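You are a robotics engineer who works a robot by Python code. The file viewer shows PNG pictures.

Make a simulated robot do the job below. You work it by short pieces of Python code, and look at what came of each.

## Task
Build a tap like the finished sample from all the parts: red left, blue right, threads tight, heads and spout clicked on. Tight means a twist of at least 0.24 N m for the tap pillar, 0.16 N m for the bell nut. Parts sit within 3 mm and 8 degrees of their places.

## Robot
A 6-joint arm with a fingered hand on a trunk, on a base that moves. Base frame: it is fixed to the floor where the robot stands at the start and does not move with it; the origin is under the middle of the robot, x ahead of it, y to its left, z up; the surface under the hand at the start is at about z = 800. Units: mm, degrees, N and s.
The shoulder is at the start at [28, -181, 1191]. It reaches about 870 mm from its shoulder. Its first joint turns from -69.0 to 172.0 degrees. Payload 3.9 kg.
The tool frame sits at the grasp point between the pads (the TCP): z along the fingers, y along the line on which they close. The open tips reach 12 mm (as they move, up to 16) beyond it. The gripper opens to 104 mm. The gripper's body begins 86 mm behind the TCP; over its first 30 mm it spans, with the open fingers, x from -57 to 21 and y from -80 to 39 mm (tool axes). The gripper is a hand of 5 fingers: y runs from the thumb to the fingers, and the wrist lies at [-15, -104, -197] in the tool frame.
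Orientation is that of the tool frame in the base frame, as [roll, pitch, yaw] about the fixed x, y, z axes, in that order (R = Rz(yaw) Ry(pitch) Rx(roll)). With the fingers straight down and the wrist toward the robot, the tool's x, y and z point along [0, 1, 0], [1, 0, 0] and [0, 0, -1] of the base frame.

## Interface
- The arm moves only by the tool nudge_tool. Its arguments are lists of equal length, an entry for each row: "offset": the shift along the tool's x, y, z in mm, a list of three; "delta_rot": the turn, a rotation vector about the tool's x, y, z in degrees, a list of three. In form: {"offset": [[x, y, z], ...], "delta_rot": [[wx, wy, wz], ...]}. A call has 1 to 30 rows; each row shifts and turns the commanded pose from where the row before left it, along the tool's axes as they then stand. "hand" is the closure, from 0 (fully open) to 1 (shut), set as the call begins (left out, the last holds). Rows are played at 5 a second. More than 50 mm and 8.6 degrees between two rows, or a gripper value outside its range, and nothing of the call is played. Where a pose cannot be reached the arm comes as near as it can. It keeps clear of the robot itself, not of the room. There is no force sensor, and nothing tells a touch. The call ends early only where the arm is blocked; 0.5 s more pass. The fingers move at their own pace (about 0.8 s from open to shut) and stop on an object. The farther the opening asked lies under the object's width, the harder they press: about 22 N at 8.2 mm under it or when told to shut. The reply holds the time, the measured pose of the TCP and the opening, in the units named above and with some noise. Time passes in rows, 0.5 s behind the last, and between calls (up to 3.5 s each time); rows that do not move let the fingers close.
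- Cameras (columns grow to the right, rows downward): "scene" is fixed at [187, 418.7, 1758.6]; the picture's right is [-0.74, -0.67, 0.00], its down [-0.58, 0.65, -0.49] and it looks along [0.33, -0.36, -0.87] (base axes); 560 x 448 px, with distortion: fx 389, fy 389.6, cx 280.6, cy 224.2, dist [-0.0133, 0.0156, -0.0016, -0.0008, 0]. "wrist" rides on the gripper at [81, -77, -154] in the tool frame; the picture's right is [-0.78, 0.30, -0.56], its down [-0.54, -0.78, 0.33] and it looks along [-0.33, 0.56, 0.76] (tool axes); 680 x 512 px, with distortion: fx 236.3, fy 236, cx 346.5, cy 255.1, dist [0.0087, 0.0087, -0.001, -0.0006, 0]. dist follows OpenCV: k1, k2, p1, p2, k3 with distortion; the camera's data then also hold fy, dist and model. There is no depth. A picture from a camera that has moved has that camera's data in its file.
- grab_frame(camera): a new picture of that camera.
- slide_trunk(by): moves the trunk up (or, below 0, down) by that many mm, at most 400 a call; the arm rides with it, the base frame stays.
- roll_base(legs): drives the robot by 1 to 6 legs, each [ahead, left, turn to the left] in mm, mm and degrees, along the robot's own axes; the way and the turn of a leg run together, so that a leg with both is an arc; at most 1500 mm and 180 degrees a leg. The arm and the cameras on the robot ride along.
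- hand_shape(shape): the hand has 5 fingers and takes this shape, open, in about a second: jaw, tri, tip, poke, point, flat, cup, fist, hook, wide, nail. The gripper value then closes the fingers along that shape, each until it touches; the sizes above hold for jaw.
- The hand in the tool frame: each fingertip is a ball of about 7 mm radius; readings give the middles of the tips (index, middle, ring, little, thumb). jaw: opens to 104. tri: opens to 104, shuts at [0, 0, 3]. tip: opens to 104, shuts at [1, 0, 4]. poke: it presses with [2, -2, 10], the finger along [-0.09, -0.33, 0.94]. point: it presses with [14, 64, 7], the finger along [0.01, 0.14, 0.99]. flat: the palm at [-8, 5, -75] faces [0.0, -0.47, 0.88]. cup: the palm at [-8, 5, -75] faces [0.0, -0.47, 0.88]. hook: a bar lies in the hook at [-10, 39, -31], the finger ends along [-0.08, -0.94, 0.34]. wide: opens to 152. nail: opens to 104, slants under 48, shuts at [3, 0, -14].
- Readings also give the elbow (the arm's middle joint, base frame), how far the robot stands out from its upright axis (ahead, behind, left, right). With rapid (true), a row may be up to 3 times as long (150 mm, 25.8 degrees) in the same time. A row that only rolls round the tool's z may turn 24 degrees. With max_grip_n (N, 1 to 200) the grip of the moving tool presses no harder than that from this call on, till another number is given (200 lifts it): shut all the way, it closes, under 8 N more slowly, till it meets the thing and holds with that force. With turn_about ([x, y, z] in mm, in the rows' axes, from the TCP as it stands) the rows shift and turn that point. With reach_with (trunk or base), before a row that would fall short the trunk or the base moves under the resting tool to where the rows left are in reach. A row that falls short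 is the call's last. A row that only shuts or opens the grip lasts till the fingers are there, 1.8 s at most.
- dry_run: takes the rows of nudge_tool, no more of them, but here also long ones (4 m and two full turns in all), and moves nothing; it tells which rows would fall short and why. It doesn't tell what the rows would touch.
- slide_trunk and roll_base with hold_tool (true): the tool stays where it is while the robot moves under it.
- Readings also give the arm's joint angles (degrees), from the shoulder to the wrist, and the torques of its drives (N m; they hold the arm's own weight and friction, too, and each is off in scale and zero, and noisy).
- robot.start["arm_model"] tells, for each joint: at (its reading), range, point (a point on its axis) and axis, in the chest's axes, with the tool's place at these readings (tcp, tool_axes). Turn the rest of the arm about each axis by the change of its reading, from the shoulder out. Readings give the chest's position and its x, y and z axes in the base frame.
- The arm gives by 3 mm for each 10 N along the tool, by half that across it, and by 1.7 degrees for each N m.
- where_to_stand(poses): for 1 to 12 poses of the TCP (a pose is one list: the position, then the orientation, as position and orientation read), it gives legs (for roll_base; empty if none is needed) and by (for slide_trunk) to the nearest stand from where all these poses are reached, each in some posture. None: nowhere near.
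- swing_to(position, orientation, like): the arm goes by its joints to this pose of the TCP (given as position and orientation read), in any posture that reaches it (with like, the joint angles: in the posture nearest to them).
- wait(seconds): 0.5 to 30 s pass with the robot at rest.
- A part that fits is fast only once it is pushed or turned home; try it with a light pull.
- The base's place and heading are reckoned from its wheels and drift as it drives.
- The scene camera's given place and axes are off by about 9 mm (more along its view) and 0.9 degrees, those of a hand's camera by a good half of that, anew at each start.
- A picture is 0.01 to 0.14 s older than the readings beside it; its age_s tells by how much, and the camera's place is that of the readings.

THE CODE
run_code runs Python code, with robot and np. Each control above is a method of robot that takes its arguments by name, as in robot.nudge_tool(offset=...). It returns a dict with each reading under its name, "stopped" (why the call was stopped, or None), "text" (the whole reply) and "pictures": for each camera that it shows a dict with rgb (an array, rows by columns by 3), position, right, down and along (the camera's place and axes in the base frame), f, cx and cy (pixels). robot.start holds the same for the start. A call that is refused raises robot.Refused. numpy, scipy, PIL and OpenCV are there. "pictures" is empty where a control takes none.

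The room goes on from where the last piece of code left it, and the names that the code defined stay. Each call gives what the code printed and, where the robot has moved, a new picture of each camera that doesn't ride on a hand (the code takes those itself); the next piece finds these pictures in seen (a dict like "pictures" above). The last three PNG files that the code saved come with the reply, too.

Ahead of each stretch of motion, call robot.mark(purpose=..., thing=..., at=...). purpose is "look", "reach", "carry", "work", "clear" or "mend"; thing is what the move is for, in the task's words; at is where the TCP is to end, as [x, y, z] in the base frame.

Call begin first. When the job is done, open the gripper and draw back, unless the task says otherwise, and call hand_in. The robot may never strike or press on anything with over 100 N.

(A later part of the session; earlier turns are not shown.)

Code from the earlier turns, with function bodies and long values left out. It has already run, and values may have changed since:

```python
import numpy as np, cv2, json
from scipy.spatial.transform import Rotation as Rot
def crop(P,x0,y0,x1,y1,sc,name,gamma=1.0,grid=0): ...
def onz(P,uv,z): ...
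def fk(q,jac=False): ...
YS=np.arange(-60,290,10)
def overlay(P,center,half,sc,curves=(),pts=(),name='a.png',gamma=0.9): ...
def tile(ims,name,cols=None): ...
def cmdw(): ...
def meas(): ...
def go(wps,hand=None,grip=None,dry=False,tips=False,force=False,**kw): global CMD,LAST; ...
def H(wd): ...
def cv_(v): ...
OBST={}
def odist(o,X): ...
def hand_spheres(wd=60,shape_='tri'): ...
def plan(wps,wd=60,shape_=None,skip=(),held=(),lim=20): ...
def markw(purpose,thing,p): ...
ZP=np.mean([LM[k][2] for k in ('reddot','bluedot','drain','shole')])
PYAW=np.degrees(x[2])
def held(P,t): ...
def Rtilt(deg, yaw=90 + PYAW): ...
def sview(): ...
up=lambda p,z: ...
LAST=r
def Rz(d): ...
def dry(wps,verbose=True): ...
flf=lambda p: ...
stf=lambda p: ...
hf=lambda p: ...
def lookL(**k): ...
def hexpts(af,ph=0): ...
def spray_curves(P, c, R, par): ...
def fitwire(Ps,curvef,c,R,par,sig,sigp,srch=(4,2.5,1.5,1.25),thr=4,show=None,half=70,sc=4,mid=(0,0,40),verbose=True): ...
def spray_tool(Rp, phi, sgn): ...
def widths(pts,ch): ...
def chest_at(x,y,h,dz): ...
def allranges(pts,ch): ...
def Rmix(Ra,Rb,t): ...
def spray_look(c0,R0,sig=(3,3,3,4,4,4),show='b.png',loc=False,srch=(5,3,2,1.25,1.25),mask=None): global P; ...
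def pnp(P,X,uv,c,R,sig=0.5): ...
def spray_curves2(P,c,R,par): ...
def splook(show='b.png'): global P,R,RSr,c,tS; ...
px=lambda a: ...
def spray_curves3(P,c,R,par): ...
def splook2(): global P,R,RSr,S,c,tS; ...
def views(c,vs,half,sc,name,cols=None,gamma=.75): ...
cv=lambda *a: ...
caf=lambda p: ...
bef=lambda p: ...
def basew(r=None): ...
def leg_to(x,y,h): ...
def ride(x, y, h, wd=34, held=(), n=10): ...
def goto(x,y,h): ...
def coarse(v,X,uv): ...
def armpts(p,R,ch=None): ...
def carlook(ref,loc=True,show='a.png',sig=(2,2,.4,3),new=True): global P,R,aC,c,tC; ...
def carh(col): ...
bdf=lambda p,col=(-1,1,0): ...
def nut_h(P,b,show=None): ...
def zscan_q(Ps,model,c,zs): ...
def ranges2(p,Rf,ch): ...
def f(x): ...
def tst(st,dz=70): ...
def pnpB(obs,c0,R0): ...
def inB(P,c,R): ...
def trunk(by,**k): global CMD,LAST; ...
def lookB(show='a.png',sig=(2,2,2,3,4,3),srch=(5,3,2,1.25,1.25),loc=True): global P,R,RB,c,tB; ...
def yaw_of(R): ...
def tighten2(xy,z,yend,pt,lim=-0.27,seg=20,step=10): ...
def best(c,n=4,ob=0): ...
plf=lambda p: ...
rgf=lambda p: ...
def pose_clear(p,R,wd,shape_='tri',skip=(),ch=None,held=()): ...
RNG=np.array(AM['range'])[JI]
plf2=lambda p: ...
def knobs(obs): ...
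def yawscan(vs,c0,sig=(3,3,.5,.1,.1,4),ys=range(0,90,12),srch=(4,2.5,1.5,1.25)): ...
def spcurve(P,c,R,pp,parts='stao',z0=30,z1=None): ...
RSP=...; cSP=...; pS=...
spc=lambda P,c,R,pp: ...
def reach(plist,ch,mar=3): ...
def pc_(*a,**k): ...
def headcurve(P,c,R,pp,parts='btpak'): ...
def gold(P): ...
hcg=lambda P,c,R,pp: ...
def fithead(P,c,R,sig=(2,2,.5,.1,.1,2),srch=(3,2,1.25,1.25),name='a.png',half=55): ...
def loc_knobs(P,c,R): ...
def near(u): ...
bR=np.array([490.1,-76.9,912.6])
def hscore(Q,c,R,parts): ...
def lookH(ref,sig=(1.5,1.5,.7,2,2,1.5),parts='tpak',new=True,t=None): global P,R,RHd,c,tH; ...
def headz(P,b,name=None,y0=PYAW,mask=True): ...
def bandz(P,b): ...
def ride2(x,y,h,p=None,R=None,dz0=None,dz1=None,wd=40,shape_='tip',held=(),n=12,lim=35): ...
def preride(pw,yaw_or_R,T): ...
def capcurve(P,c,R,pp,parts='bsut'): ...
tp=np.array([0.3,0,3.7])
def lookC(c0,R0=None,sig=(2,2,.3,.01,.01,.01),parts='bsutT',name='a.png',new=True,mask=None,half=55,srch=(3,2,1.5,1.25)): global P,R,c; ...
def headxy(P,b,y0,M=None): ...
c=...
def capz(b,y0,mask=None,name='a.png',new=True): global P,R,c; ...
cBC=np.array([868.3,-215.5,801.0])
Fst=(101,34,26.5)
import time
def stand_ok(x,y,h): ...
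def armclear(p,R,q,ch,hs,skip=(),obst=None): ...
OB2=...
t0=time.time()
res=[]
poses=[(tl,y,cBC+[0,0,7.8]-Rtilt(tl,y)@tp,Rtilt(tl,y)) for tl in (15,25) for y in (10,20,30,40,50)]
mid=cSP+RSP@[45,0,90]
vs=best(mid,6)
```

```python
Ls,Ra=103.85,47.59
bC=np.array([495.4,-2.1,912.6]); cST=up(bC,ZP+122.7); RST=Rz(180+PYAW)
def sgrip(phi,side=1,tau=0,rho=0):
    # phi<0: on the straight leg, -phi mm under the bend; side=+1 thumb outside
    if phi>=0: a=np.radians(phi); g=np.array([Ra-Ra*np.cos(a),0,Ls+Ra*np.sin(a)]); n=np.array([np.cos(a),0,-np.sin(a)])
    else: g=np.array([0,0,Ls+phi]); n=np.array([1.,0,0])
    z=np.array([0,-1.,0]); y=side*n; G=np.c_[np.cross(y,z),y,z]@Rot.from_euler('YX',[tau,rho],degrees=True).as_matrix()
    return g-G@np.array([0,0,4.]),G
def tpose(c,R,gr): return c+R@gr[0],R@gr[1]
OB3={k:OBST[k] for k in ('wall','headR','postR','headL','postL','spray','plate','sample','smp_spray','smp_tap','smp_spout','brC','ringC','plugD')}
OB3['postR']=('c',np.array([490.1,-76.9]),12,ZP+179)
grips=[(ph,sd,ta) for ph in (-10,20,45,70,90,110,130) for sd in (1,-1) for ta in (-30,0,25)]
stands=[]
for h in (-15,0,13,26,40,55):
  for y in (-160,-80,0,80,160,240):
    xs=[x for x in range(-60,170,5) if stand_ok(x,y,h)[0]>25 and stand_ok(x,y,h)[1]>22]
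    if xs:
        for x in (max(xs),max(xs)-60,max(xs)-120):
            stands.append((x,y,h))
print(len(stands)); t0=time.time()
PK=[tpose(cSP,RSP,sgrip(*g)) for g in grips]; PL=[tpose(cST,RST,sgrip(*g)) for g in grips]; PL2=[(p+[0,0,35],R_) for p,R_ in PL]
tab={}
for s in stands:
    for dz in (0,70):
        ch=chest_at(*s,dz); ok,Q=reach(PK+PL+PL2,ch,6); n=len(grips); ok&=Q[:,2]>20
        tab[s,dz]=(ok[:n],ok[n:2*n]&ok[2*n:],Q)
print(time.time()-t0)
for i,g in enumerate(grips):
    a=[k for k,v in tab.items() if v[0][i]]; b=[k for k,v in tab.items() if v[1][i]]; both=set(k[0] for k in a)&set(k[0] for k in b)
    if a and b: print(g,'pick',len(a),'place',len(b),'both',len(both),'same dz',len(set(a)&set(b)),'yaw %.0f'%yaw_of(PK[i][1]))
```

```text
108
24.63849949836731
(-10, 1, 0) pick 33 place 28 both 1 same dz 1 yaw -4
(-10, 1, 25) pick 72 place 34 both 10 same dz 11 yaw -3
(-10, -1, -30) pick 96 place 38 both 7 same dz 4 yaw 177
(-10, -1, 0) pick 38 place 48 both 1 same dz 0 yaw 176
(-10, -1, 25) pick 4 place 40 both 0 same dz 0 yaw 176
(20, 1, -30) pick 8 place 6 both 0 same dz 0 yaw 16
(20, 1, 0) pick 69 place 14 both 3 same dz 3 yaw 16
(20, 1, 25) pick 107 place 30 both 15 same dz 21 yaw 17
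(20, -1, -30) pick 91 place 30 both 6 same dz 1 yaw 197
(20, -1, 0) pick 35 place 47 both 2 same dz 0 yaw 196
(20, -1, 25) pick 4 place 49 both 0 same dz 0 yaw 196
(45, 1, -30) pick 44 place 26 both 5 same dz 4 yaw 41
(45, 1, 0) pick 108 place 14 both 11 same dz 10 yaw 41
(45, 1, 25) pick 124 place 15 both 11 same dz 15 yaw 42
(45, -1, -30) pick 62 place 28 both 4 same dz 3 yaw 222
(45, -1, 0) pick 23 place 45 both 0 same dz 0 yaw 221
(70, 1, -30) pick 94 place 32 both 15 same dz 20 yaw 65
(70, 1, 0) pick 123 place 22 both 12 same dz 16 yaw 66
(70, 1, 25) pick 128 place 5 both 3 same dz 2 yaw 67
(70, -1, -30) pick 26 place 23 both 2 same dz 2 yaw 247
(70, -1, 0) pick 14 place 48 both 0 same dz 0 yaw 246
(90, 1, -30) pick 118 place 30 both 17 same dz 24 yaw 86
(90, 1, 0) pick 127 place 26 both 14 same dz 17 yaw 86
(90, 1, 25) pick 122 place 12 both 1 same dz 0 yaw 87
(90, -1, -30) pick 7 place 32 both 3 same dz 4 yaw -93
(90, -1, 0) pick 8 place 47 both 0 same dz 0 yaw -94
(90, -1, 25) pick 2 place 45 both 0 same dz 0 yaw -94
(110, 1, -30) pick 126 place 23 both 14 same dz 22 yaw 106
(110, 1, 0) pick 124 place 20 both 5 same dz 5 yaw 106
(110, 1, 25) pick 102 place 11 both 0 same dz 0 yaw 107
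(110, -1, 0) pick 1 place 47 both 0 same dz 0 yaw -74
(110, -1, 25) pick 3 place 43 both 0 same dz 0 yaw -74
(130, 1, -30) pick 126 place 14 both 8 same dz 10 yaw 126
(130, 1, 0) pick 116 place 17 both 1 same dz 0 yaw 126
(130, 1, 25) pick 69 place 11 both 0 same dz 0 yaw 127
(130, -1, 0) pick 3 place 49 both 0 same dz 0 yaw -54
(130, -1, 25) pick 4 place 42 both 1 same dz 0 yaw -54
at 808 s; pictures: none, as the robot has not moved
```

```python
def marg(q): return min((q-RNG[:,0]).min(),(RNG[:,1]-q).min())
n=len(grips)
for i,g in enumerate(grips):
    if g not in [(-10,1,25),(-10,-1,-30),(20,1,25),(45,1,0),(45,1,25),(70,1,-30),(70,1,0),(90,1,-30),(90,1,0),(110,1,-30)]: continue
    out=[]
    for s in stands:
        pk=[dz for dz in (0,70) if tab[s,dz][0][i]]; pl=[dz for dz in (0,70) if tab[s,dz][1][i]]
        for d1 in pk:
            for d2 in pl:
                q1=tab[s,d1][2][i]; q2=tab[s,d2][2][n+i]
                h1,a1=armclear(*PK[i],q1,chest_at(*s,d1),hand_spheres(40,'tri'),obst=OB3); h2,a2=armclear(*PL[i],q2,chest_at(*s,d2),hand_spheres(22,'tri'),obst=OB3)
                out.append((min(a1[0],a2[0],2*marg(q1),2*marg(q2))-3*(d1!=d2),s,d1,d2,q1.round().astype(int).tolist(),q2.round().astype(int).tolist(),a1,a2,h2))
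    out.sort(key=lambda a:-a[0]); print(g)
    for o in out[:3]: print('  ',round(o[0]),*o[1:])
```

```text
(-10, 1, 25)
   -15 (130, 80, 13) 70 70 [30, -5, 39, -52, -70, 137] [9, 40, 109, 120, -107, -144] (-15, 'brC', 'fore') (99, 'postR', 'wrist') (50, 'postR', 'fing')
   -16 (110, 0, 26) 70 70 [31, -1, 38, -47, -77, 143] [1, 50, 115, 122, -87, -144] (-16, 'headR', 'fore') (99, 'postR', 'wrist') (50, 'postR', 'fing')
   -18 (130, 80, 13) 70 0 [30, -5, 39, -52, -70, 137] [14, 50, 116, 131, -99, -137] (-15, 'brC', 'fore') (99, 'postR', 'wrist') (50, 'postR', 'fing')
(-10, -1, -30)
   38 (-20, -160, 40) 0 70 [36, 23, 56, 42, -51, -78] [-4, 7, 124, 9, -54, 70] (49, 'spray', 'fore') (90, 'postR', 'wrist') (15, 'postR', 'curl')
   37 (-15, -80, 26) 0 70 [46, 15, 43, 43, -54, -94] [-2, 5, 124, 23, -59, 56] (41, 'headR', 'fore') (90, 'postR', 'wrist') (15, 'postR', 'curl')
   35 (-20, -160, 55) 70 70 [19, 37, 51, 58, -36, -78] [-28, 41, 126, -14, -41, 127] (80, 'spray', 'fore') (90, 'postR', 'wrist') (15, 'postR', 'curl')
(20, 1, 25)
   -18 (70, 80, 13) 70 70 [28, -1, 42, -49, -55, 119] [16, 39, 111, 109, -106, -153] (-18, 'headR', 'fore') (129, 'postR', 'wrist') (64, 'postR', 'fing')
   -20 (55, 160, 13) 70 70 [29, 6, 40, -41, -50, 115] [15, 51, 101, 117, -107, -165] (-20, 'brC', 'fore') (129, 'postR', 'wrist') (64, 'postR', 'fing')
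   -21 (70, 80, 13) 70 0 [28, -1, 42, -49, -55, 119] [23, 48, 117, 120, -102, -145] (-18, 'headR', 'fore') (129, 'postR', 'wrist') (64, 'postR', 'fing')
(45, 1, 0)
   2 (-45, 240, 26) 0 0 [46, 29, 26, -14, -53, 64] [5, 83, 73, 146, -104, 136] (2, 'brC', 'fore') (116, 'postR', 'wrist') (47, 'postR', 'fing')
   0 (75, 240, 13) 70 70 [28, 15, 46, -22, -55, 66] [1, 70, 92, 135, -100, 140] (0, 'brC', 'fore') (116, 'postR', 'wrist') (47, 'postR', 'fing')
   -3 (55, 160, 13) 70 70 [34, 8, 38, -32, -56, 73] [10, 56, 99, 124, -100, 155] (-3, 'headR', 'fore') (116, 'postR', 'wrist') (47, 'postR', 'fing')
(45, 1, 25)
   -36 (40, -160, 40) 70 70 [19, 5, 57, -40, -58, 112] [6, 29, 135, 66, -90, -143] (-36, 'headR', 'fore') (151, 'postR', 'wrist') (69, 'postR', 'fing')
   -38 (40, -160, 40) 0 70 [18, 5, 76, -35, -70, 102] [6, 29, 135, 66, -90, -143] (-35, 'headR', 'fore') (151, 'postR', 'wrist') (69, 'postR', 'fing')
   -38 (-20, -160, 40) 0 0 [28, 9, 61, -32, -64, 103] [21, 42, 129, 80, -89, -138] (-38, 'headR', 'fore') (151, 'postR', 'wrist') (69, 'postR', 'fing')
(70, 1, -30)
   -14 (55, 80, 26) 70 70 [29, 9, 40, -43, -67, 52] [-1, 66, 104, 132, -90, 116] (-14, 'brC', 'fore') (112, 'postR', 'wrist') (41, 'postR', 'body')
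   -17 (55, 80, 26) 70 0 [29, 9, 40, -43, -67, 52] [-3, 86, 109, 150, -81, 111] (-14, 'brC', 'fore') (112, 'postR', 'wrist') (41, 'postR', 'body')
   -21 (115, 160, 13) 70 70 [23, 4, 51, -46, -63, 42] [5, 58, 105, 127, -105, 118] (-21, 'brC', 'fore') (112, 'postR', 'wrist') (41, 'postR', 'body')
(70, 1, 0)
   -23 (75, 240, 0) 70 70 [36, 8, 38, -10, -40, 26] [15, 52, 103, 113, -103, 134] (-23, 'postR', 'fore') (135, 'postR', 'wrist') (55, 'postR', 'fing')
   -26 (75, 240, 0) 70 0 [36, 8, 38, -10, -40, 26] [20, 62, 108, 125, -99, 140] (-23, 'postR', 'fore') (135, 'postR', 'wrist') (55, 'postR', 'fing')
   -27 (55, 160, 0) 70 70 [39, 1, 33, -22, -39, 36] [19, 36, 108, 102, -107, 145] (-27, 'postR', 'fore') (135, 'postR', 'wrist') (55, 'postR', 'fing')
(90, 1, -30)
   -19 (75, 240, 13) 70 70 [21, 16, 52, -27, -44, 20] [-2, 76, 100, 129, -93, 89] (-19, 'headR', 'fore') (132, 'postR', 'wrist') (55, 'postR', 'fing')
   -23 (-45, 240, 26) 0 70 [32, 31, 42, -15, -46, 17] [5, 75, 77, 127, -102, 84] (-20, 'headR', 'fore') (132, 'postR', 'wrist') (55, 'postR', 'fing')
   -25 (55, 160, 13) 70 70 [26, 8, 46, -38, -45, 25] [10, 57, 107, 116, -101, 107] (-25, 'headR', 'fore') (132, 'postR', 'wrist') (55, 'postR', 'fing')
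(90, 1, 0)
   3 (-15, -80, 26) 70 70 [34, 7, 41, -17, -43, 36] [6, 27, 130, 66, -86, 153] (3, 'headR', 'fore') (145, 'postR', 'wrist') (60, 'postR', 'fing')
   1 (-20, -160, 26) 0 70 [39, 0, 52, -22, -57, 36] [15, 0, 123, 45, -101, 145] (4, 'headR', 'fore') (145, 'postR', 'wrist') (60, 'postR', 'fing')
   -3 (-10, 0, 26) 70 70 [27, 15, 51, -5, -46, 29] [-12, 69, 132, 91, -47, 150] (-3, 'headR', 'fore') (145, 'postR', 'wrist') (60, 'postR', 'fing')
(110, 1, -30)
   -30 (-20, -160, 40) 0 0 [28, 10, 62, -32, -62, 20] [19, 44, 131, 79, -89, 140] (-30, 'headR', 'fore') (147, 'postR', 'wrist') (65, 'postR', 'fing')
   -30 (-20, -160, 40) 70 70 [31, 9, 37, -42, -47, 33] [10, 34, 125, 70, -89, 129] (-30, 'headR', 'fore') (147, 'postR', 'wrist') (65, 'postR', 'fing')
   -33 (-20, -160, 40) 0 70 [28, 10, 62, -32, -62, 20] [10, 34, 125, 70, -89, 129] (-30, 'headR', 'fore') (147, 'postR', 'wrist') (65, 'postR', 'fing')
at 808 s; pictures: none, as the robot has not moved
```

```python
grips=[(ph,1,ta,ro) for ph in (50,65,80) for ta in (-12,0,12) for ro in (-10,0)]
PK=[tpose(cSP,RSP,sgrip(*g)) for g in grips]; PL=[tpose(cST,RST,sgrip(*g)) for g in grips]; PL2=[(p+[0,0,35],R_) for p,R_ in PL]
print([ (g,(PK[i][1]@[-15,-104,-197]).round()) for i,g in enumerate(grips[:2])])
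bp=[(tl,y) for tl in (15,25) for y in (20,30,40)]; BP=[(cBC+[0,0,7.8]-Rtilt(*a)@tp,Rtilt(*a)) for a in bp]
rp=[(tl,y) for tl in (15,25) for y in (20,40,60,90,130,160)]; RP=[(up(bR,ZP+173.5)-Rtilt(*a)@tp,Rtilt(*a)) for a in rp]; RP2=[(p+[0,0,25],R_) for p,R_ in RP]
stands=[]
for h in (0,13,26,40,55):
  for y in (-240,-160,-80,0,80,160,240):
    xs=[x for x in range(-100,170,5) if stand_ok(x,y,h)[0]>25 and stand_ok(x,y,h)[1]>22]
    if xs:
        for x in (max(xs),max(xs)-50,max(xs)-100,max(xs)-150): stands.append((x,y,h))
t0=time.time(); SC={}
OB4={k:OB3[k] for k in ('headR','postR','headL','postL','spray','brC','smp_spray','wall')}
OB5={k:OB4[k] for k in ('headL','postL','spray','brC')}
n=len(grips)
def sc(pose,q,ch,ob):
    return min(armclear(*pose,q,ch,[(0,0,0,1,'x')],obst=ob)[1][0],3*marg(q),1.5*(q[2]-12),60)
def score_stand(s,dz):
    ch=chest_at(*s,dz); ok,Q=reach(PK+PL+PL2+BP+RP+RP2,ch,4); o={}
    o['pk']=[sc(PK[i],Q[i],ch,OB4) if ok[i] else -99 for i in range(n)]
    o['pl']=[min(sc(PL[i],Q[n+i],ch,OB4),3*marg(Q[2*n+i])) if ok[n+i] and ok[2*n+i] else -99 for i in range(n)]
    k=3*n; o['bp']=[sc(BP[i],Q[k+i],ch,OB4) if ok[k+i] else -99 for i in range(len(bp))]
    k+=len(bp); m=len(rp); o['rp']=[min(sc(RP[i],Q[k+i],ch,OB5),3*marg(Q[k+m+i])) if ok[k+i] and ok[k+m+i] else -99 for i in range(m)]
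    return {k:np.array(v) for k,v in o.items()}
for s in stands[:70]:
    for dz in (0,70): SC[s,dz]=score_stand(s,dz)
print(len(stands),time.time()-t0)
```

```text
[((50, 1, -12, -10), array([-88., 113., 171.])), ((50, 1, -12, 0), array([-62.,  94., 193.]))]
140 13.711014986038208
at 808 s; pictures: none, as the robot has not moved
```

```python
for s in stands[70:]:
    for dz in (0,70): SC[s,dz]=score_stand(s,dz)
def bs(s,k): return np.maximum(SC[s,0][k],SC[s,70][k])
def top(f,nn=5):
    L_=sorted(((f(s),s) for s in stands),key=lambda a:-a[0][0])[:nn]
    for a,s in L_: print('   ',s,round(a[0]),a[1:],{k:(round(SC[s,0][k].max()),round(SC[s,70][k].max())) for k in ('bp','rp','pk','pl')})
def both(s):
    v=np.minimum(bs(s,'pk'),bs(s,'pl')); i=v.argmax(); return v[i],grips[i]
print('spout pick+place'); top(both)
print('rp+pk'); top(lambda s:(min(bs(s,'rp').max(),bs(s,'pk').max()),rp[bs(s,'rp').argmax()],grips[bs(s,'pk').argmax()]))
print('bp+rp'); top(lambda s:(min(bs(s,'rp').max(),bs(s,'bp').max()),rp[bs(s,'rp').argmax()],bp[bs(s,'bp').argmax()]))
print('pl'); top(lambda s:(bs(s,'pl').max(),grips[bs(s,'pl').argmax()]),8)
print('pk'); top(lambda s:(bs(s,'pk').max(),grips[bs(s,'pk').argmax()]),5)
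```

```text
spout pick+place
    (-45, -240, 55) 27 ((80, 1, 12, 0),) {'bp': (-99, -99), 'rp': (60, 60), 'pk': (28, 29), 'pl': (52, 44)}
    (-95, -240, 55) 14 ((80, 1, 12, 0),) {'bp': (-99, -99), 'rp': (60, 60), 'pk': (27, -99), 'pl': (45, 47)}
    (-50, -160, 26) 14 ((80, 1, 12, 0),) {'bp': (-99, -99), 'rp': (36, 60), 'pk': (14, -99), 'pl': (20, 37)}
    (65, 160, 13) 11 ((50, 1, -12, 0),) {'bp': (-99, -99), 'rp': (60, 60), 'pk': (-6, 11), 'pl': (60, 60)}
    (-40, 0, 26) 5 ((80, 1, 12, 0),) {'bp': (-99, -99), 'rp': (60, 60), 'pk': (5, 4), 'pl': (60, 60)}
rp+pk
    (55, -240, 55) 34 ((25, 160), (80, 1, 12, 0)) {'bp': (56, -99), 'rp': (-99, 50), 'pk': (27, 34), 'pl': (21, 28)}
    (-50, -160, 55) 33 ((25, 60), (80, 1, 12, 0)) {'bp': (-99, -99), 'rp': (-99, 39), 'pk': (33, 28), 'pl': (-99, 60)}
    (5, -240, 55) 32 ((15, 160), (80, 1, 12, 0)) {'bp': (-99, -99), 'rp': (13, 60), 'pk': (27, 32), 'pl': (45, 55)}
    (0, -160, 55) 31 ((25, 60), (80, 1, 12, 0)) {'bp': (-99, -99), 'rp': (-99, 31), 'pk': (34, 33), 'pl': (-99, -99)}
    (-45, -240, 55) 29 ((15, 130), (80, 1, 12, 0)) {'bp': (-99, -99), 'rp': (60, 60), 'pk': (28, 29), 'pl': (52, 44)}
bp+rp
    (55, -240, 55) 50 ((25, 160), (25, 40)) {'bp': (56, -99), 'rp': (-99, 50), 'pk': (27, 34), 'pl': (21, 28)}
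    (105, -80, 26) 34 ((25, 160), (15, 40)) {'bp': (34, -99), 'rp': (25, 46), 'pk': (0, 15), 'pl': (-99, 17)}
    (100, -160, 40) 34 ((25, 160), (25, 40)) {'bp': (51, 23), 'rp': (12, 34), 'pk': (10, 27), 'pl': (-99, 13)}
    (50, -160, 40) 32 ((25, 160), (25, 40)) {'bp': (32, -99), 'rp': (43, 60), 'pk': (13, 26), 'pl': (26, 38)}
    (110, 0, 26) 13 ((25, 160), (15, 40)) {'bp': (13, -99), 'rp': (-99, 43), 'pk': (6, 15), 'pl': (39, 59)}
pl
    (115, 160, 0) 60 ((80, 1, -12, 0),) {'bp': (-99, -99), 'rp': (55, 60), 'pk': (-24, 3), 'pl': (60, 50)}
    (65, 160, 0) 60 ((80, 1, 0, 0),) {'bp': (-99, -99), 'rp': (60, 60), 'pk': (-11, -14), 'pl': (60, 57)}
    (15, 160, 0) 60 ((80, 1, 12, 0),) {'bp': (-99, -99), 'rp': (57, 60), 'pk': (-25, -99), 'pl': (36, 60)}
    (75, 240, 0) 60 ((65, 1, 12, 0),) {'bp': (-99, -99), 'rp': (60, 60), 'pk': (-21, -15), 'pl': (60, 60)}
    (25, 240, 0) 60 ((80, 1, 12, 0),) {'bp': (-99, -99), 'rp': (60, 60), 'pk': (-24, -99), 'pl': (60, 60)}
    (80, 80, 13) 60 ((65, 1, -12, 0),) {'bp': (-99, -99), 'rp': (58, 60), 'pk': (-3, 2), 'pl': (60, 60)}
    (30, 80, 13) 60 ((80, 1, -12, 0),) {'bp': (-99, -99), 'rp': (60, 60), 'pk': (-6, -6), 'pl': (60, 60)}
    (-20, 80, 13) 60 ((80, 1, 0, 0),) {'bp': (-99, -99), 'rp': (60, 60), 'pk': (-10, -17), 'pl': (50, 60)}
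pk
    (75, 240, 55) 44 ((50, 1, -12, 0),) {'bp': (-99, -99), 'rp': (-99, -99), 'pk': (-99, 44), 'pl': (-99, -99)}
    (115, 160, 55) 36 ((50, 1, -12, 0),) {'bp': (50, 40), 'rp': (-99, -99), 'pk': (-99, 36), 'pl': (-99, -99)}
    (110, 0, 40) 34 ((80, 1, 12, 0),) {'bp': (51, 47), 'rp': (-99, -99), 'pk': (34, 31), 'pl': (-99, -99)}
    (65, 80, 40) 34 ((80, 1, 12, 0),) {'bp': (19, -99), 'rp': (-99, -99), 'pk': (34, 28), 'pl': (-99, -99)}
    (115, 160, 40) 34 ((80, 1, 12, 0),) {'bp': (40, -99), 'rp': (-99, -99), 'pk': (1, 34), 'pl': (-99, -99)}
at 808 s; pictures: none, as the robot has not moved
```

```python
S=sview(); im=crop(S,330,40,560,400,4,'a.png',.6,20)
for nm,u,zs in (('tab corner',(440,187),(801,)),('wood corner',(416,165),(700,800,850)),('wood edge',(559,276),(700,800,850)),('legfoot',(371,281),(0,)),('wallfoot',(383,132),(0,))):
    for z in zs: print(nm,z,onz(S,u,z))
```

```text
tab corner 801 [ 291.89 -410.17  801.  ]
wood corner 700 [ 412.1  -519.43  700.  ]
wood corner 800 [ 391.88 -432.3   800.  ]
wood corner 850 [ 381.77 -388.73  850.  ]
wood edge 700 [-126.89 -458.56  700.  ]
wood edge 800 [ -96.86 -377.1   800.  ]
wood edge 850 [ -81.84 -336.38  850.  ]
legfoot 0 [ 326.41 -383.91    0.  ]
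wallfoot 0 [  837.53 -1205.2      0.  ]
at 808 s; pictures: a.png
```

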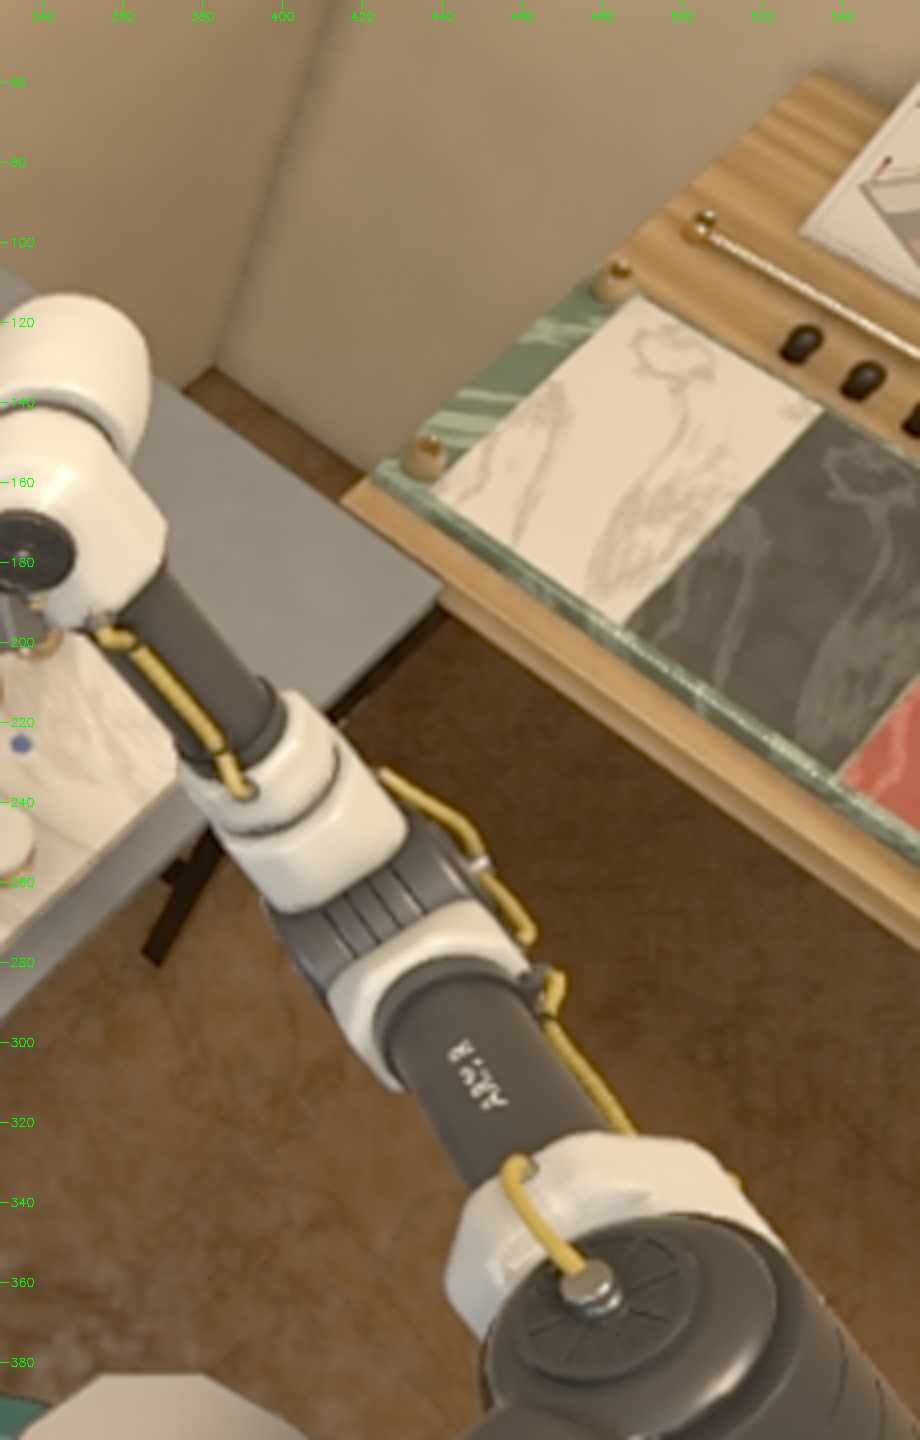

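```python
print({k:v for k,v in LAST.items() if 'stands' in k or 'out' in k})
grips=[(ph,1,ta,0) for ph in (60,75,90) for ta in (0,10,20)]; n=len(grips)
PK=[tpose(cSP,RSP,sgrip(*g)) for g in grips]; PL=[tpose(cST,RST,sgrip(*g)) for g in grips]; PL2=[(p+[0,0,35],R_) for p,R_ in PL]
bp=[(tl,y) for tl in (22,) for y in (25,33,41)]; BP=[(cBC+[0,0,7.8]-Rtilt(*a)@tp,Rtilt(*a)) for a in bp]
rp=[(tl,y) for tl in (22,) for y in (40,60,90,130,160)]; RP=[(up(bR,ZP+173.5)-Rtilt(*a)@tp,Rtilt(*a)) for a in rp]; RP2=[(p+[0,0,25],R_) for p,R_ in RP]
stands=[(x,y,h) for h in (34,40,46,52) for y in (-160,-120,-80) for x in (20,45,70,95) if stand_ok(x,y,h)[0]>25 and stand_ok(x,y,h)[1]>22]
DZ=(0,40,80); t0=time.time(); SC={(s,dz):score_stand(s,dz) for s in stands for dz in DZ}; print(time.time()-t0)
def bs(s,k): return np.max([SC[s,dz][k] for dz in DZ],0)
L_=[]
for s in stands:
    v=np.minimum(bs(s,'pk'),bs(s,'pl')); i=v.argmax(); L_.append((min(v[i],bs(s,'bp').max(),bs(s,'rp').max()),s,i))
for v,s,i in sorted(L_,key=lambda a:-a[0])[:7]:
    print(round(v),s,grips[i],'pk',[round(SC[s,dz]['pk'][i]) for dz in DZ],'pl',[round(SC[s,dz]['pl'][i]) for dz in DZ],'bp',[SC[s,dz]['bp'].round().astype(int).tolist() for dz in DZ[:2]],'rp',[SC[s,dz]['rp'].round().astype(int).tolist() for dz in DZ])
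```

```text
{"joints allow a turn about the tool's z of": [110.0, -30.0], 'stands out': [547.0, 313.0, 284.0, 460.0]}
11.086745738983154
-32 (70, -120, 40) (60, 1, 0, 0) pk [-44, -44, -32] pl [-99, 13, -99] bp [[31, 32, 40], [-99, -99, 22]] rp [[-99, -99, -99, -99, -99], [-99, -99, -99, -99, 30], [-99, -99, -99, -99, 43]]
-99 (20, -160, 34) (90, 1, 0, 0) pk [10, 11, 13] pl [-99, -99, 20] bp [[-99, -99, -99], [-99, -99, -99]] rp [[-99, -99, -99, 31, 39], [-99, -99, -99, 44, 45], [-99, -99, -99, 58, 53]]
-99 (45, -160, 34) (60, 1, 10, 0) pk [-33, -32, -25] pl [-99, 17, -99] bp [[-99, -99, -99], [-99, -99, -99]] rp [[-99, -99, -99, 18, 40], [-99, -99, -99, 30, 45], [-99, -99, -99, 45, 52]]
-99 (70, -160, 34) (60, 1, 0, 0) pk [-50, -40, -29] pl [-99, -99, -99] bp [[-99, -99, 28], [-99, -99, -99]] rp [[-99, -99, -99, -99, 37], [-99, -99, -99, 17, 44], [-99, -99, -99, 32, 50]]
-99 (95, -160, 34) (60, 1, 0, 0) pk [-50, -44, -29] pl [-99, -99, -99] bp [[32, 35, 40], [-99, -99, 21]] rp [[-99, -99, -99, -99, 23], [-99, -99, -99, -99, 34], [-99, -99, -99, 21, 46]]
-99 (20, -120, 34) (60, 1, 20, 0) pk [-13, -13, -14] pl [-99, -99, 19] bp [[-99, -99, -99], [-99, -99, -99]] rp [[-99, -99, -99, 22, 60], [-99, -99, -99, 34, 60], [-99, -99, -99, 48, 60]]
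-99 (45, -120, 34) (60, 1, 0, 0) pk [-54, -39, -34] pl [-99, -99, -99] bp [[-99, -99, -99], [-99, -99, -99]] rp [[-99, -99, -99, -99, 46], [-99, -99, -99, 19, 57], [-99, -99, -99, 34, 60]]
at 808 s; pictures: none, as the robot has not moved
```

```python
grips=[(ph,1,ta,ro) for ph in (60,75,90) for ta in (0,10) for ro in (0,8)]; n=len(grips)
PK=[tpose(cSP,RSP,sgrip(*g)) for g in grips]; PL=[tpose(cST,RST,sgrip(*g)) for g in grips]; PL2=[(p+[0,0,35],R_) for p,R_ in PL]
bp=[(tl,y) for tl in (22,) for y in (28,35,42)]; BP=[(cBC+[0,0,7.8]-Rtilt(*a)@tp,Rtilt(*a)) for a in bp]
rp=[(tl,y) for tl in (22,) for y in (130,145,160,175)]; RP=[(up(bR,ZP+173.5)-Rtilt(*a)@tp,Rtilt(*a)) for a in rp]; RP2=[(p+[0,0,25],R_) for p,R_ in RP]
stands=[(x,y,h) for h in (26,32,38,44) for y in (-90,-50,-10,40) for x in (60,85,110) if stand_ok(x,y,h)[0]>25 and stand_ok(x,y,h)[1]>20]
DZ=(0,40,80); t0=time.time(); SC={(s,dz):score_stand(s,dz) for s in stands for dz in DZ}; print(time.time()-t0)
L_=[]
for s in stands:
    v=bs(s,'pk'); i=v.argmax(); L_.append((min(v[i],bs(s,'bp').max(),bs(s,'rp').max()),s,i))
for v,s,i in sorted(L_,key=lambda a:-a[0])[:6]:
    print(round(v),s,grips[i],'pk',[round(SC[s,dz]['pk'][i]) for dz in DZ],bs(s,'pk').round().astype(int).tolist(),'bp',[SC[s,dz]['bp'].round().astype(int).tolist() for dz in DZ[:2]],'rp',[SC[s,dz]['rp'].round().astype(int).tolist() for dz in DZ])
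print(grips)
```

```text
11.024647951126099
44 (60, -90, 44) (90, 1, 10, 8) pk [60, 60, 60] [-32, -12, -19, 7, -9, 13, 15, 36, 24, 38, 48, 60] bp [[29, 35, 44], [-99, 21, 29]] rp [[-99, -99, -99, -99], [-99, -99, -99, -99], [-99, -99, -99, 60]]
41 (85, -50, 38) (90, 1, 10, 8) pk [58, 57, 60] [-36, -19, -25, 1, -15, 4, 10, 30, 20, 32, 44, 60] bp [[18, 24, 33], [27, 36, 41]] rp [[-99, -99, -99, -99], [-99, -99, -99, -99], [-99, -99, -99, 55]]
40 (110, -50, 32) (90, 1, 10, 8) pk [39, 44, 51] [-39, -24, -34, -11, -24, -8, 4, 21, 12, 21, 38, 51] bp [[11, 15, 23], [27, 37, 40]] rp [[-99, -99, -99, 28], [-99, -99, -99, 35], [-99, -99, 28, 47]]
38 (85, -90, 38) (90, 1, 10, 8) pk [47, 51, 57] [-35, -17, -27, -1, -17, 1, 9, 28, 19, 30, 41, 57] bp [[22, 27, 36], [22, 32, 38]] rp [[-99, -99, -99, 36], [-99, -99, -99, 43], [-99, -99, 34, 55]]
38 (110, -10, 32) (90, 1, 10, 8) pk [49, 50, 55] [-41, -26, -32, -7, -22, -6, 6, 23, 14, 24, 40, 55] bp [[8, 12, 20], [17, 28, 38]] rp [[-99, -99, -99, -99], [-99, -99, -99, -99], [-99, -99, -99, 49]]
35 (60, -90, 38) (90, 1, 10, 8) pk [45, 50, 57] [-33, -15, -28, -3, -19, 0, 8, 26, 17, 28, 41, 57] bp [[28, 31, 35], [-99, -99, -99]] rp [[-99, -99, -99, 50], [-99, -99, -99, 59], [-99, -99, 49, 60]]
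[(60, 1, 0, 0), (60, 1, 0, 8), (60, 1, 10, 0), (60, 1, 10, 8), (75, 1, 0, 0), (75, 1, 0, 8), (75, 1, 10, 0), (75, 1, 10, 8), (90, 1, 0, 0), (90, 1, 0, 8), (90, 1, 10, 0), (90, 1, 10, 8)]
at 808 s; pictures: none, as the robot has not moved
```

```python
grips=[(90,1,10,0),(90,1,5,0),(80,1,10,0),(80,1,12,4),(90,1,0,0)]; n=len(grips)
PK=[tpose(cSP,RSP,sgrip(*g)) for g in grips]; PL=[tpose(cST,RST,sgrip(*g)) for g in grips]; PL2=[(p+[0,0,45],R_) for p,R_ in PL]; PL3=[(p+[0,0,-12],R_) for p,R_ in PL]
out=[]; t0=time.time()
for h in (0,10,20,30,40):
  for y in (-80,-20,40,100,160,220):
    for x in (-90,-50,-10,30,70,110):
        if stand_ok(x,y,h)[0]<25 or stand_ok(x,y,h)[1]<20: continue
        ch=chest_at(x,y,h,80); ok,Q=reach(PL+PL2+PL3,ch,3)
        for i in range(n):
            if ok[i] and ok[n+i] and ok[2*n+i]: out.append((min(marg(Q[i]),marg(Q[n+i]),marg(Q[2*n+i])),grips[i],(x,y,h),Q[i].round().astype(int).tolist(),Q[n+i].round().astype(int).tolist()))
print(time.time()-t0)
for g in grips:
    print(g)
    for o in sorted([o for o in out if o[1]==g],key=lambda a:-a[0])[:5]: print('  ',round(o[0]),*o[2:])
```

```text
8.993882179260254
(90, 1, 10, 0)
   37 (-50, 220, 10) [3, 64, 104, 109, -69, 123] [5, 70, 107, 114, -68, 126]
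   33 (-90, 220, 10) [15, 52, 96, 99, -81, 123] [18, 56, 98, 102, -82, 128]
   31 (-90, 160, 10) [16, 43, 102, 89, -83, 131] [19, 47, 105, 93, -84, 137]
   30 (-50, 160, 10) [6, 53, 112, 96, -73, 134] [9, 58, 114, 100, -73, 138]
   28 (-10, 220, 0) [13, 45, 107, 95, -87, 127] [17, 48, 110, 99, -87, 133]
(90, 1, 5, 0)
   39 (-90, 160, 20) [-3, 72, 103, 116, -60, 120] [-3, 81, 105, 124, -57, 121]
   36 (-50, 220, 10) [8, 59, 100, 108, -78, 119] [11, 64, 103, 112, -78, 123]
   34 (-50, 160, 10) [10, 50, 107, 97, -80, 129] [14, 54, 110, 101, -81, 133]
   33 (-10, 220, 10) [-6, 75, 108, 121, -63, 114] [-6, 85, 109, 131, -59, 113]
   32 (-90, 100, 20) [4, 58, 109, 98, -67, 133] [7, 64, 112, 103, -67, 138]
(80, 1, 10, 0)
   36 (-90, 160, 20) [1, 68, 102, 113, -67, 133] [3, 75, 104, 118, -66, 136]
   35 (-10, 220, 10) [-2, 71, 107, 117, -69, 128] [0, 78, 109, 124, -67, 130]
   31 (-50, 220, 10) [12, 57, 99, 105, -84, 132] [15, 61, 101, 110, -84, 136]
   27 (-90, 220, 20) [-4, 78, 93, 126, -66, 120] [-6, 88, 95, 137, -63, 119]
   27 (-10, 160, 10) [3, 58, 115, 103, -74, 141] [6, 64, 117, 109, -72, 144]
(80, 1, 12, 4)
   38 (-50, 220, 10) [8, 59, 99, 110, -77, 130] [10, 64, 102, 114, -76, 134]
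   38 (-90, 160, 20) [-3, 72, 103, 118, -59, 130] [-3, 80, 105, 126, -56, 131]
   31 (30, 220, 0) [7, 52, 111, 105, -82, 134] [10, 57, 113, 110, -81, 139]
   31 (-10, 220, 10) [-6, 74, 107, 123, -62, 124] [-7, 84, 109, 133, -58, 123]
   28 (-50, 160, 10) [10, 50, 107, 99, -78, 139] [13, 54, 110, 103, -78, 144]
(90, 1, 0, 0)
   43 (-90, 160, 20) [3, 66, 99, 113, -71, 118] [5, 72, 101, 119, -70, 121]
   38 (-10, 220, 10) [1, 68, 104, 117, -74, 113] [2, 75, 106, 123, -72, 115]
   36 (-90, 100, 20) [9, 55, 105, 100, -75, 128] [11, 59, 108, 104, -75, 133]
   32 (-90, 220, 20) [-1, 74, 90, 124, -72, 106] [-1, 82, 92, 132, -70, 107]
   31 (-90, 40, 20) [14, 41, 108, 86, -82, 135] [17, 45, 111, 90, -83, 141]
at 808 s; pictures: none, as the robot has not moved
```

```python
for S1 in ((90,-55,37),(95,-70,35),(80,-80,38),(100,-50,33)):
    print(S1,np.round(stand_ok(*S1)))
    for tl,y in ((20,35),(20,42),(15,38)):
        R_=Rtilt(tl,y); p=cBC+[0,0,7.8]-R_@tp; print('  bp',tl,y,[pc_(p,R_,32,'tip',skip=('bluecap','table'),ch=chest_at(*S1,dz)) for dz in (0,)])
    for z in (ZP+173.5,ZP+200):
        print('  rp',[(tl,ranges2(up(bR,z)-[0,0,-3.5],lambda y:Rtilt(tl,y),chest_at(*S1,80))) for tl in (15,20)])
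    R_=Rtilt(20,172); print('  ',pc_(up(bR,ZP+173.5)-R_@tp,R_,20,'tip',skip=('headR','postR','stemR','bellR'),ch=chest_at(*S1,80)))
    print('  pk',pc_(*tpose(cSP,RSP,sgrip(85,1,8,0)),40,'tri',skip=['table']+['sp%d'%i for i in range(10)],ch=chest_at(*S1,80)))
```

```text
(90, -55, 37) [133.  40.]
  bp 20 35 ["q[29, 28, 51, -59] [(14, 'wall', 'tip'), (24, 'spray', 'elbow')]"]
  bp 20 42 ["q[26, 30, 54, -56] [(10, 'wall', 'fing'), (31, 'spray', 'elbow')]"]
  bp 15 38 ["q[32, 28, 48, -61] [(10, 'wall', 'fing'), (31, 'spray', 'elbow')]"]
  rp [(15, '170..210'), (20, '170..210')]
  rp [(15, '180..210'), (20, '170..210')]
   q[-19, 73, 128, -54] [(40, 'cartR', 'tip'), (43, 'brB', 'tip')]
  pk q[-3, 19, 86, -54] [(28, 'headR', 'fore'), (35, 'spray', 'fore')]
(95, -70, 35) [117.  34.]
  bp 20 35 ["q[31, 24, 50, -59] [(14, 'wall', 'tip'), (23, 'spray', 'elbow')]"]
  bp 20 42 ["q[29, 26, 53, -56] [(10, 'wall', 'fing'), (29, 'spray', 'elbow')]"]
  bp 15 38 ["q[35, 24, 47, -61] [(10, 'wall', 'fing'), (30, 'spray', 'elbow')]"]
  rp [(15, '130..210'), (20, '130..200')]
  rp [(15, '160..210'), (20, '160..200')]
   q[-8, 54, 127, -73] [(40, 'cartR', 'tip'), (43, 'brB', 'tip')]
  pk q[0, 15, 84, -55] [(26, 'headR', 'fore'), (33, 'spray', 'fore')]
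(80, -80, 38) [118.  48.]
  bp 20 35 ["q[32, 27, 47, -58] [(14, 'wall', 'tip'), (27, 'spray', 'elbow')]"]
  bp 20 42 ["q[30, 28, 50, -55] [(10, 'wall', 'fing'), (34, 'spray', 'elbow')]"]
  bp 15 38 ["q[36, 26, 43, -59] [(10, 'wall', 'fing'), (35, 'spray', 'elbow')]"]
  rp [(15, '120..210'), (20, '130..130|150..200')]
  rp [(15, '170..210'), (20, '170..200')]
   q[-11, 60, 126, -67] [(40, 'cartR', 'tip'), (43, 'brB', 'tip')]
  pk q[0, 18, 83, -55] [(28, 'headR', 'fore'), (34, 'spray', 'fore')]
(100, -50, 33) [131.  30.]
  bp 20 35 ["q[31, 24, 51, -59] [(14, 'wall', 'tip'), (18, 'spray', 'elbow')]"]
  bp 20 42 ["q[29, 26, 54, -56] [(10, 'wall', 'fing'), (24, 'spray', 'elbow')]"]
  bp 15 38 ["q[35, 24, 47, -60] [(10, 'wall', 'fing'), (27, 'spray', 'elbow')]"]
  rp [(15, '130..210'), (20, '130..130|150..200')]
  rp [(15, '170..210'), (20, '160..200')]
   q[-9, 56, 127, -72] [(40, 'cartR', 'tip'), (43, 'brB', 'tip')]
  pk q[0, 15, 85, -54] [(24, 'headR', 'fore'), (32, 'spray', 'fore')]
at 808 s; pictures: none, as the robot has not moved
```

```python
S1=(82,-75,37); ride2(*S1,wd=40,n=24,lim=50)
ch=chest_at(*S1,0); x0,y0,h0=basew(); p,R_=meas(); pe=np.array([*S1[:2],0])+Rz(S1[2]-h0)@(p-[x0,y0,0]); Re=Rz(S1[2]-h0)@R_
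TB,YB=18,38; RB=Rtilt(TB,YB); pB=cBC+[0,0,7.8]-RB@tp; print(pB)
for s in np.linspace(0,1,9):
    pp_=pe+(pB+[-12,0,55]-pe)*np.array([s**1.0,min(1,s*1.3),s**2]); print(pp_.round(),pc_(pp_,Rmix(Re,RB,s),34,'tip',ch=ch))
```

```text
ride end [ 659.  -30. 1046.] yaw 166 {'stemL': (47, 'tip', np.float64(0.0)), 'headL': (40, 'tip', np.float64(0.0)), 'postL': (27, 'tip', np.float64(0.0)), 'leg': 76, 'torso': 46} [-79.1, -463.4, 36.9]
[ 867.17 -216.38  812.23]
[ 659.  -30. 1046.] q[30, 38, 113, -100] [(116, 'headR', 'elbow'), (123, 'postR', 'elbow')]
[ 683.  -60. 1043.] q[23, 47, 114, -88] [(151, 'headR', 'tip'), (154, 'smp_spray', 'curl')]
[ 708.  -90. 1034.] q[16, 54, 114, -78] [(141, 'wall', 'curl'), (146, 'smp_spray', 'tip')]
[ 732. -121. 1021.] q[10, 58, 113, -71] [(121, 'wall', 'curl'), (144, 'smp_spray', 'tip')]
[ 757. -151. 1001.] q[7, 57, 109, -69] [(105, 'wall', 'curl'), (156, 'smp_spray', 'tip')]
[ 782. -181.  976.] q[8, 52, 104, -70] [(84, 'wall', 'fing'), (134, 'sp9', 'tip')]
[ 806. -212.  945.] q[11, 46, 95, -72] [(60, 'wall', 'fing'), (105, 'sp9', 'tip')]
[ 831. -216.  909.] q[19, 37, 82, -73] [(40, 'wall', 'fing'), (80, 'sp9', 'tip')]
[ 855. -216.  867.] q[29, 29, 63, -70] [(23, 'wall', 'fing'), (44, 'bluecap', 'tip')]
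at 808 s; pictures: none, as the robot has not moved
```

```python
markw('reach','blue cap',pB)
goto(*S1)
P=lookL(stand=True,srch=(16,12,8,5,3,2,1.25)); print(basew(),meas()[0],P['tw'][0]); crop(P,0,0,680,512,2,'a.png',.7);
```

```text
812.0 [96.2, -83.6, 36.6] None [ 654.27  -63.99 1047.  ] [ 654.4   -64.44 1043.51]
W245
loc W245 [-0.08  0.04  0.12 -0.02 -0.03 -0.01] [-13.57 -11.64  -0.92] rms 0.17 inl 223/235 ['reddot', 'smp_red', 'eF', 'eR', 'eN', 'eL', 'sFL', 'sFR', 'sNL', 'smp_sNR', 'smp_sNL', 'esN', 'esR']
(np.float64(81.34900600225097), np.float64(-88.77637706518223), np.float64(35.68494733651031)) [ 655.24  -50.34 1047.  ] [ 653.75  -48.97 1047.09]
at 812 s; pictures: scene, a.png
```

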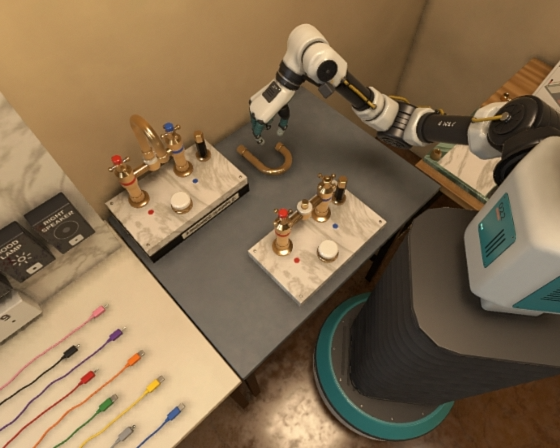

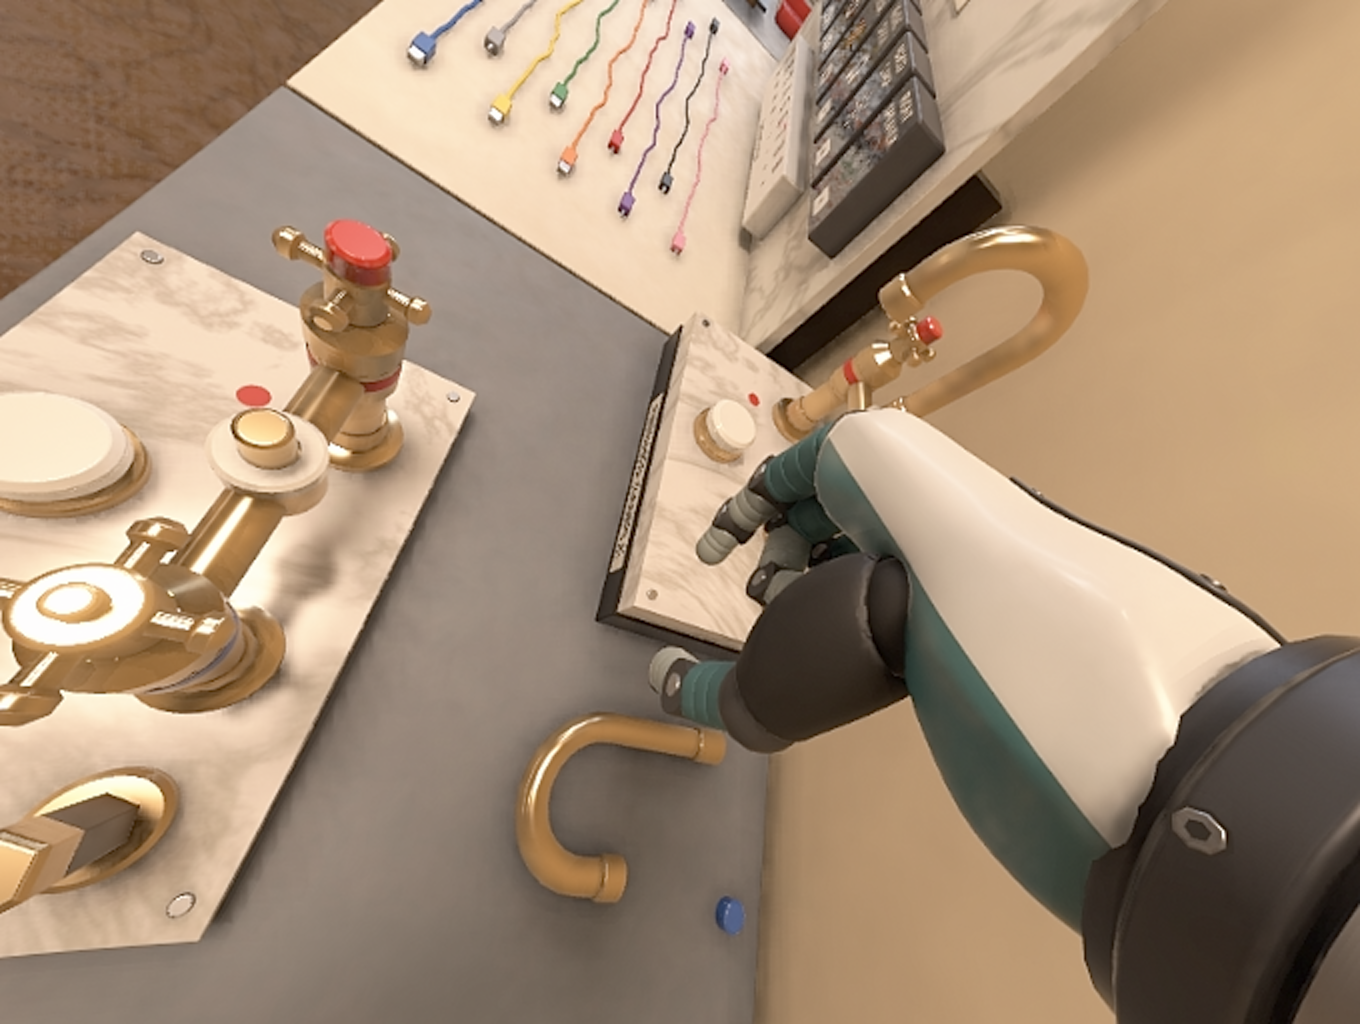

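```python
TB,YB=18,40; RB=Rtilt(TB,YB); pB=cBC+[0,0,7.8]-RB@tp; p,Rc=cmdw()
wp=[(np.array([735,-150,1005.]),Rmix(Rc,RB,.5),35,8.4),(np.array([820,-212,920.]),Rmix(Rc,RB,.9),35,8.4),(pB+[-12,-2,38],RB,22,8)]
Q=plan(wp,32,'tip',lim=40); dry(wp)
print(pc_(pB,RB,32,'tip',skip=('bluecap','table')),pose_clear(pB,RB,32,'tip',skip=('bluecap','table','wall')))
```

```text
model q min [ 10.  26.  57. -10. -93.  -7.] max [ 32.  53. 115.  61. -66.  85.] bad []
clear wall/fing 22@17, wall/tip 24@17, bluecap/tip 27@17, wall/body 37@17, table/tip 39@17, wall/curl 39@17
18 rows
18 every row is in reach
q[37, 24, 43, -55] [(10, 'wall', 'fing'), (31, 'spray', 'elbow')] ([37.0, 24.0, 43.0, -14.0, -55.0, 87.0], [(31, 'spray', 'elbow'), (47, 'headR', 'elbow'), (54, 'sp9', 'thumb')])
at 812 s; pictures: scene
```

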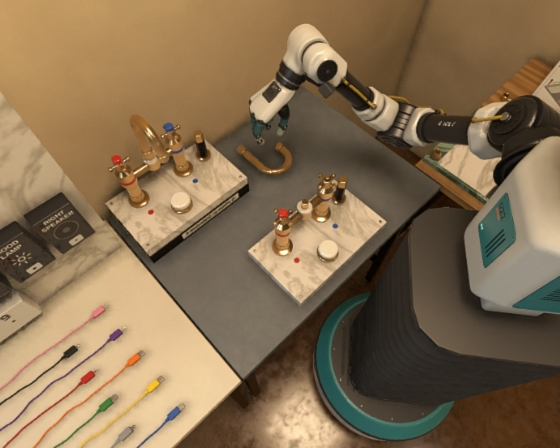

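```python
go(wp,hand=H(33),tips=True)
lookC(cBC,half=70); cC=c.copy(); print(held(P,tp)-c,P['tw'][0],meas()[0])
crop(P,200,140,520,420,3,'b.png',.7,20);
```

```text
t 816.0 pos [ 855.7  -217.06  858.  ] yaw 40.4 dev [0.49 1.36 7.77] rdev [-0.77 -0.12  0.17] w 32.2 stop None
   q [31.5, 26.5, 0.0, 59.9, -10.9, -67.6, 84.5] tau [14.23, 8.73, 0.31, 6.33, -1.41, 0.37, -0.01]
   tips [[0.2, 23.9, 4.2], [-8.9, -4.0, -46.7], [-24.8, -7.0, -55.2], [-35.8, -7.8, -60.5], [-0.6, -24.2, 3.0]]
W246
loc W246 [0. 0. 0. 0. 0. 0.]  rms nan inl 0/0 []
wire c [ 869.07 -215.41  800.98] z [-0.  0.  1.] x [1. 0. 0.] drot [-0. -0.  0.] par [] 
   sd [0.21 0.22 0.3  0.01 0.01 0.01] rms 0.36 inl 14/17
[-12.22  -0.21  53.9 ] [ 855.75 -216.51  858.32] [ 855.7  -217.06  858.  ]
at 816 s; pictures: scene, a.png, b.png
```

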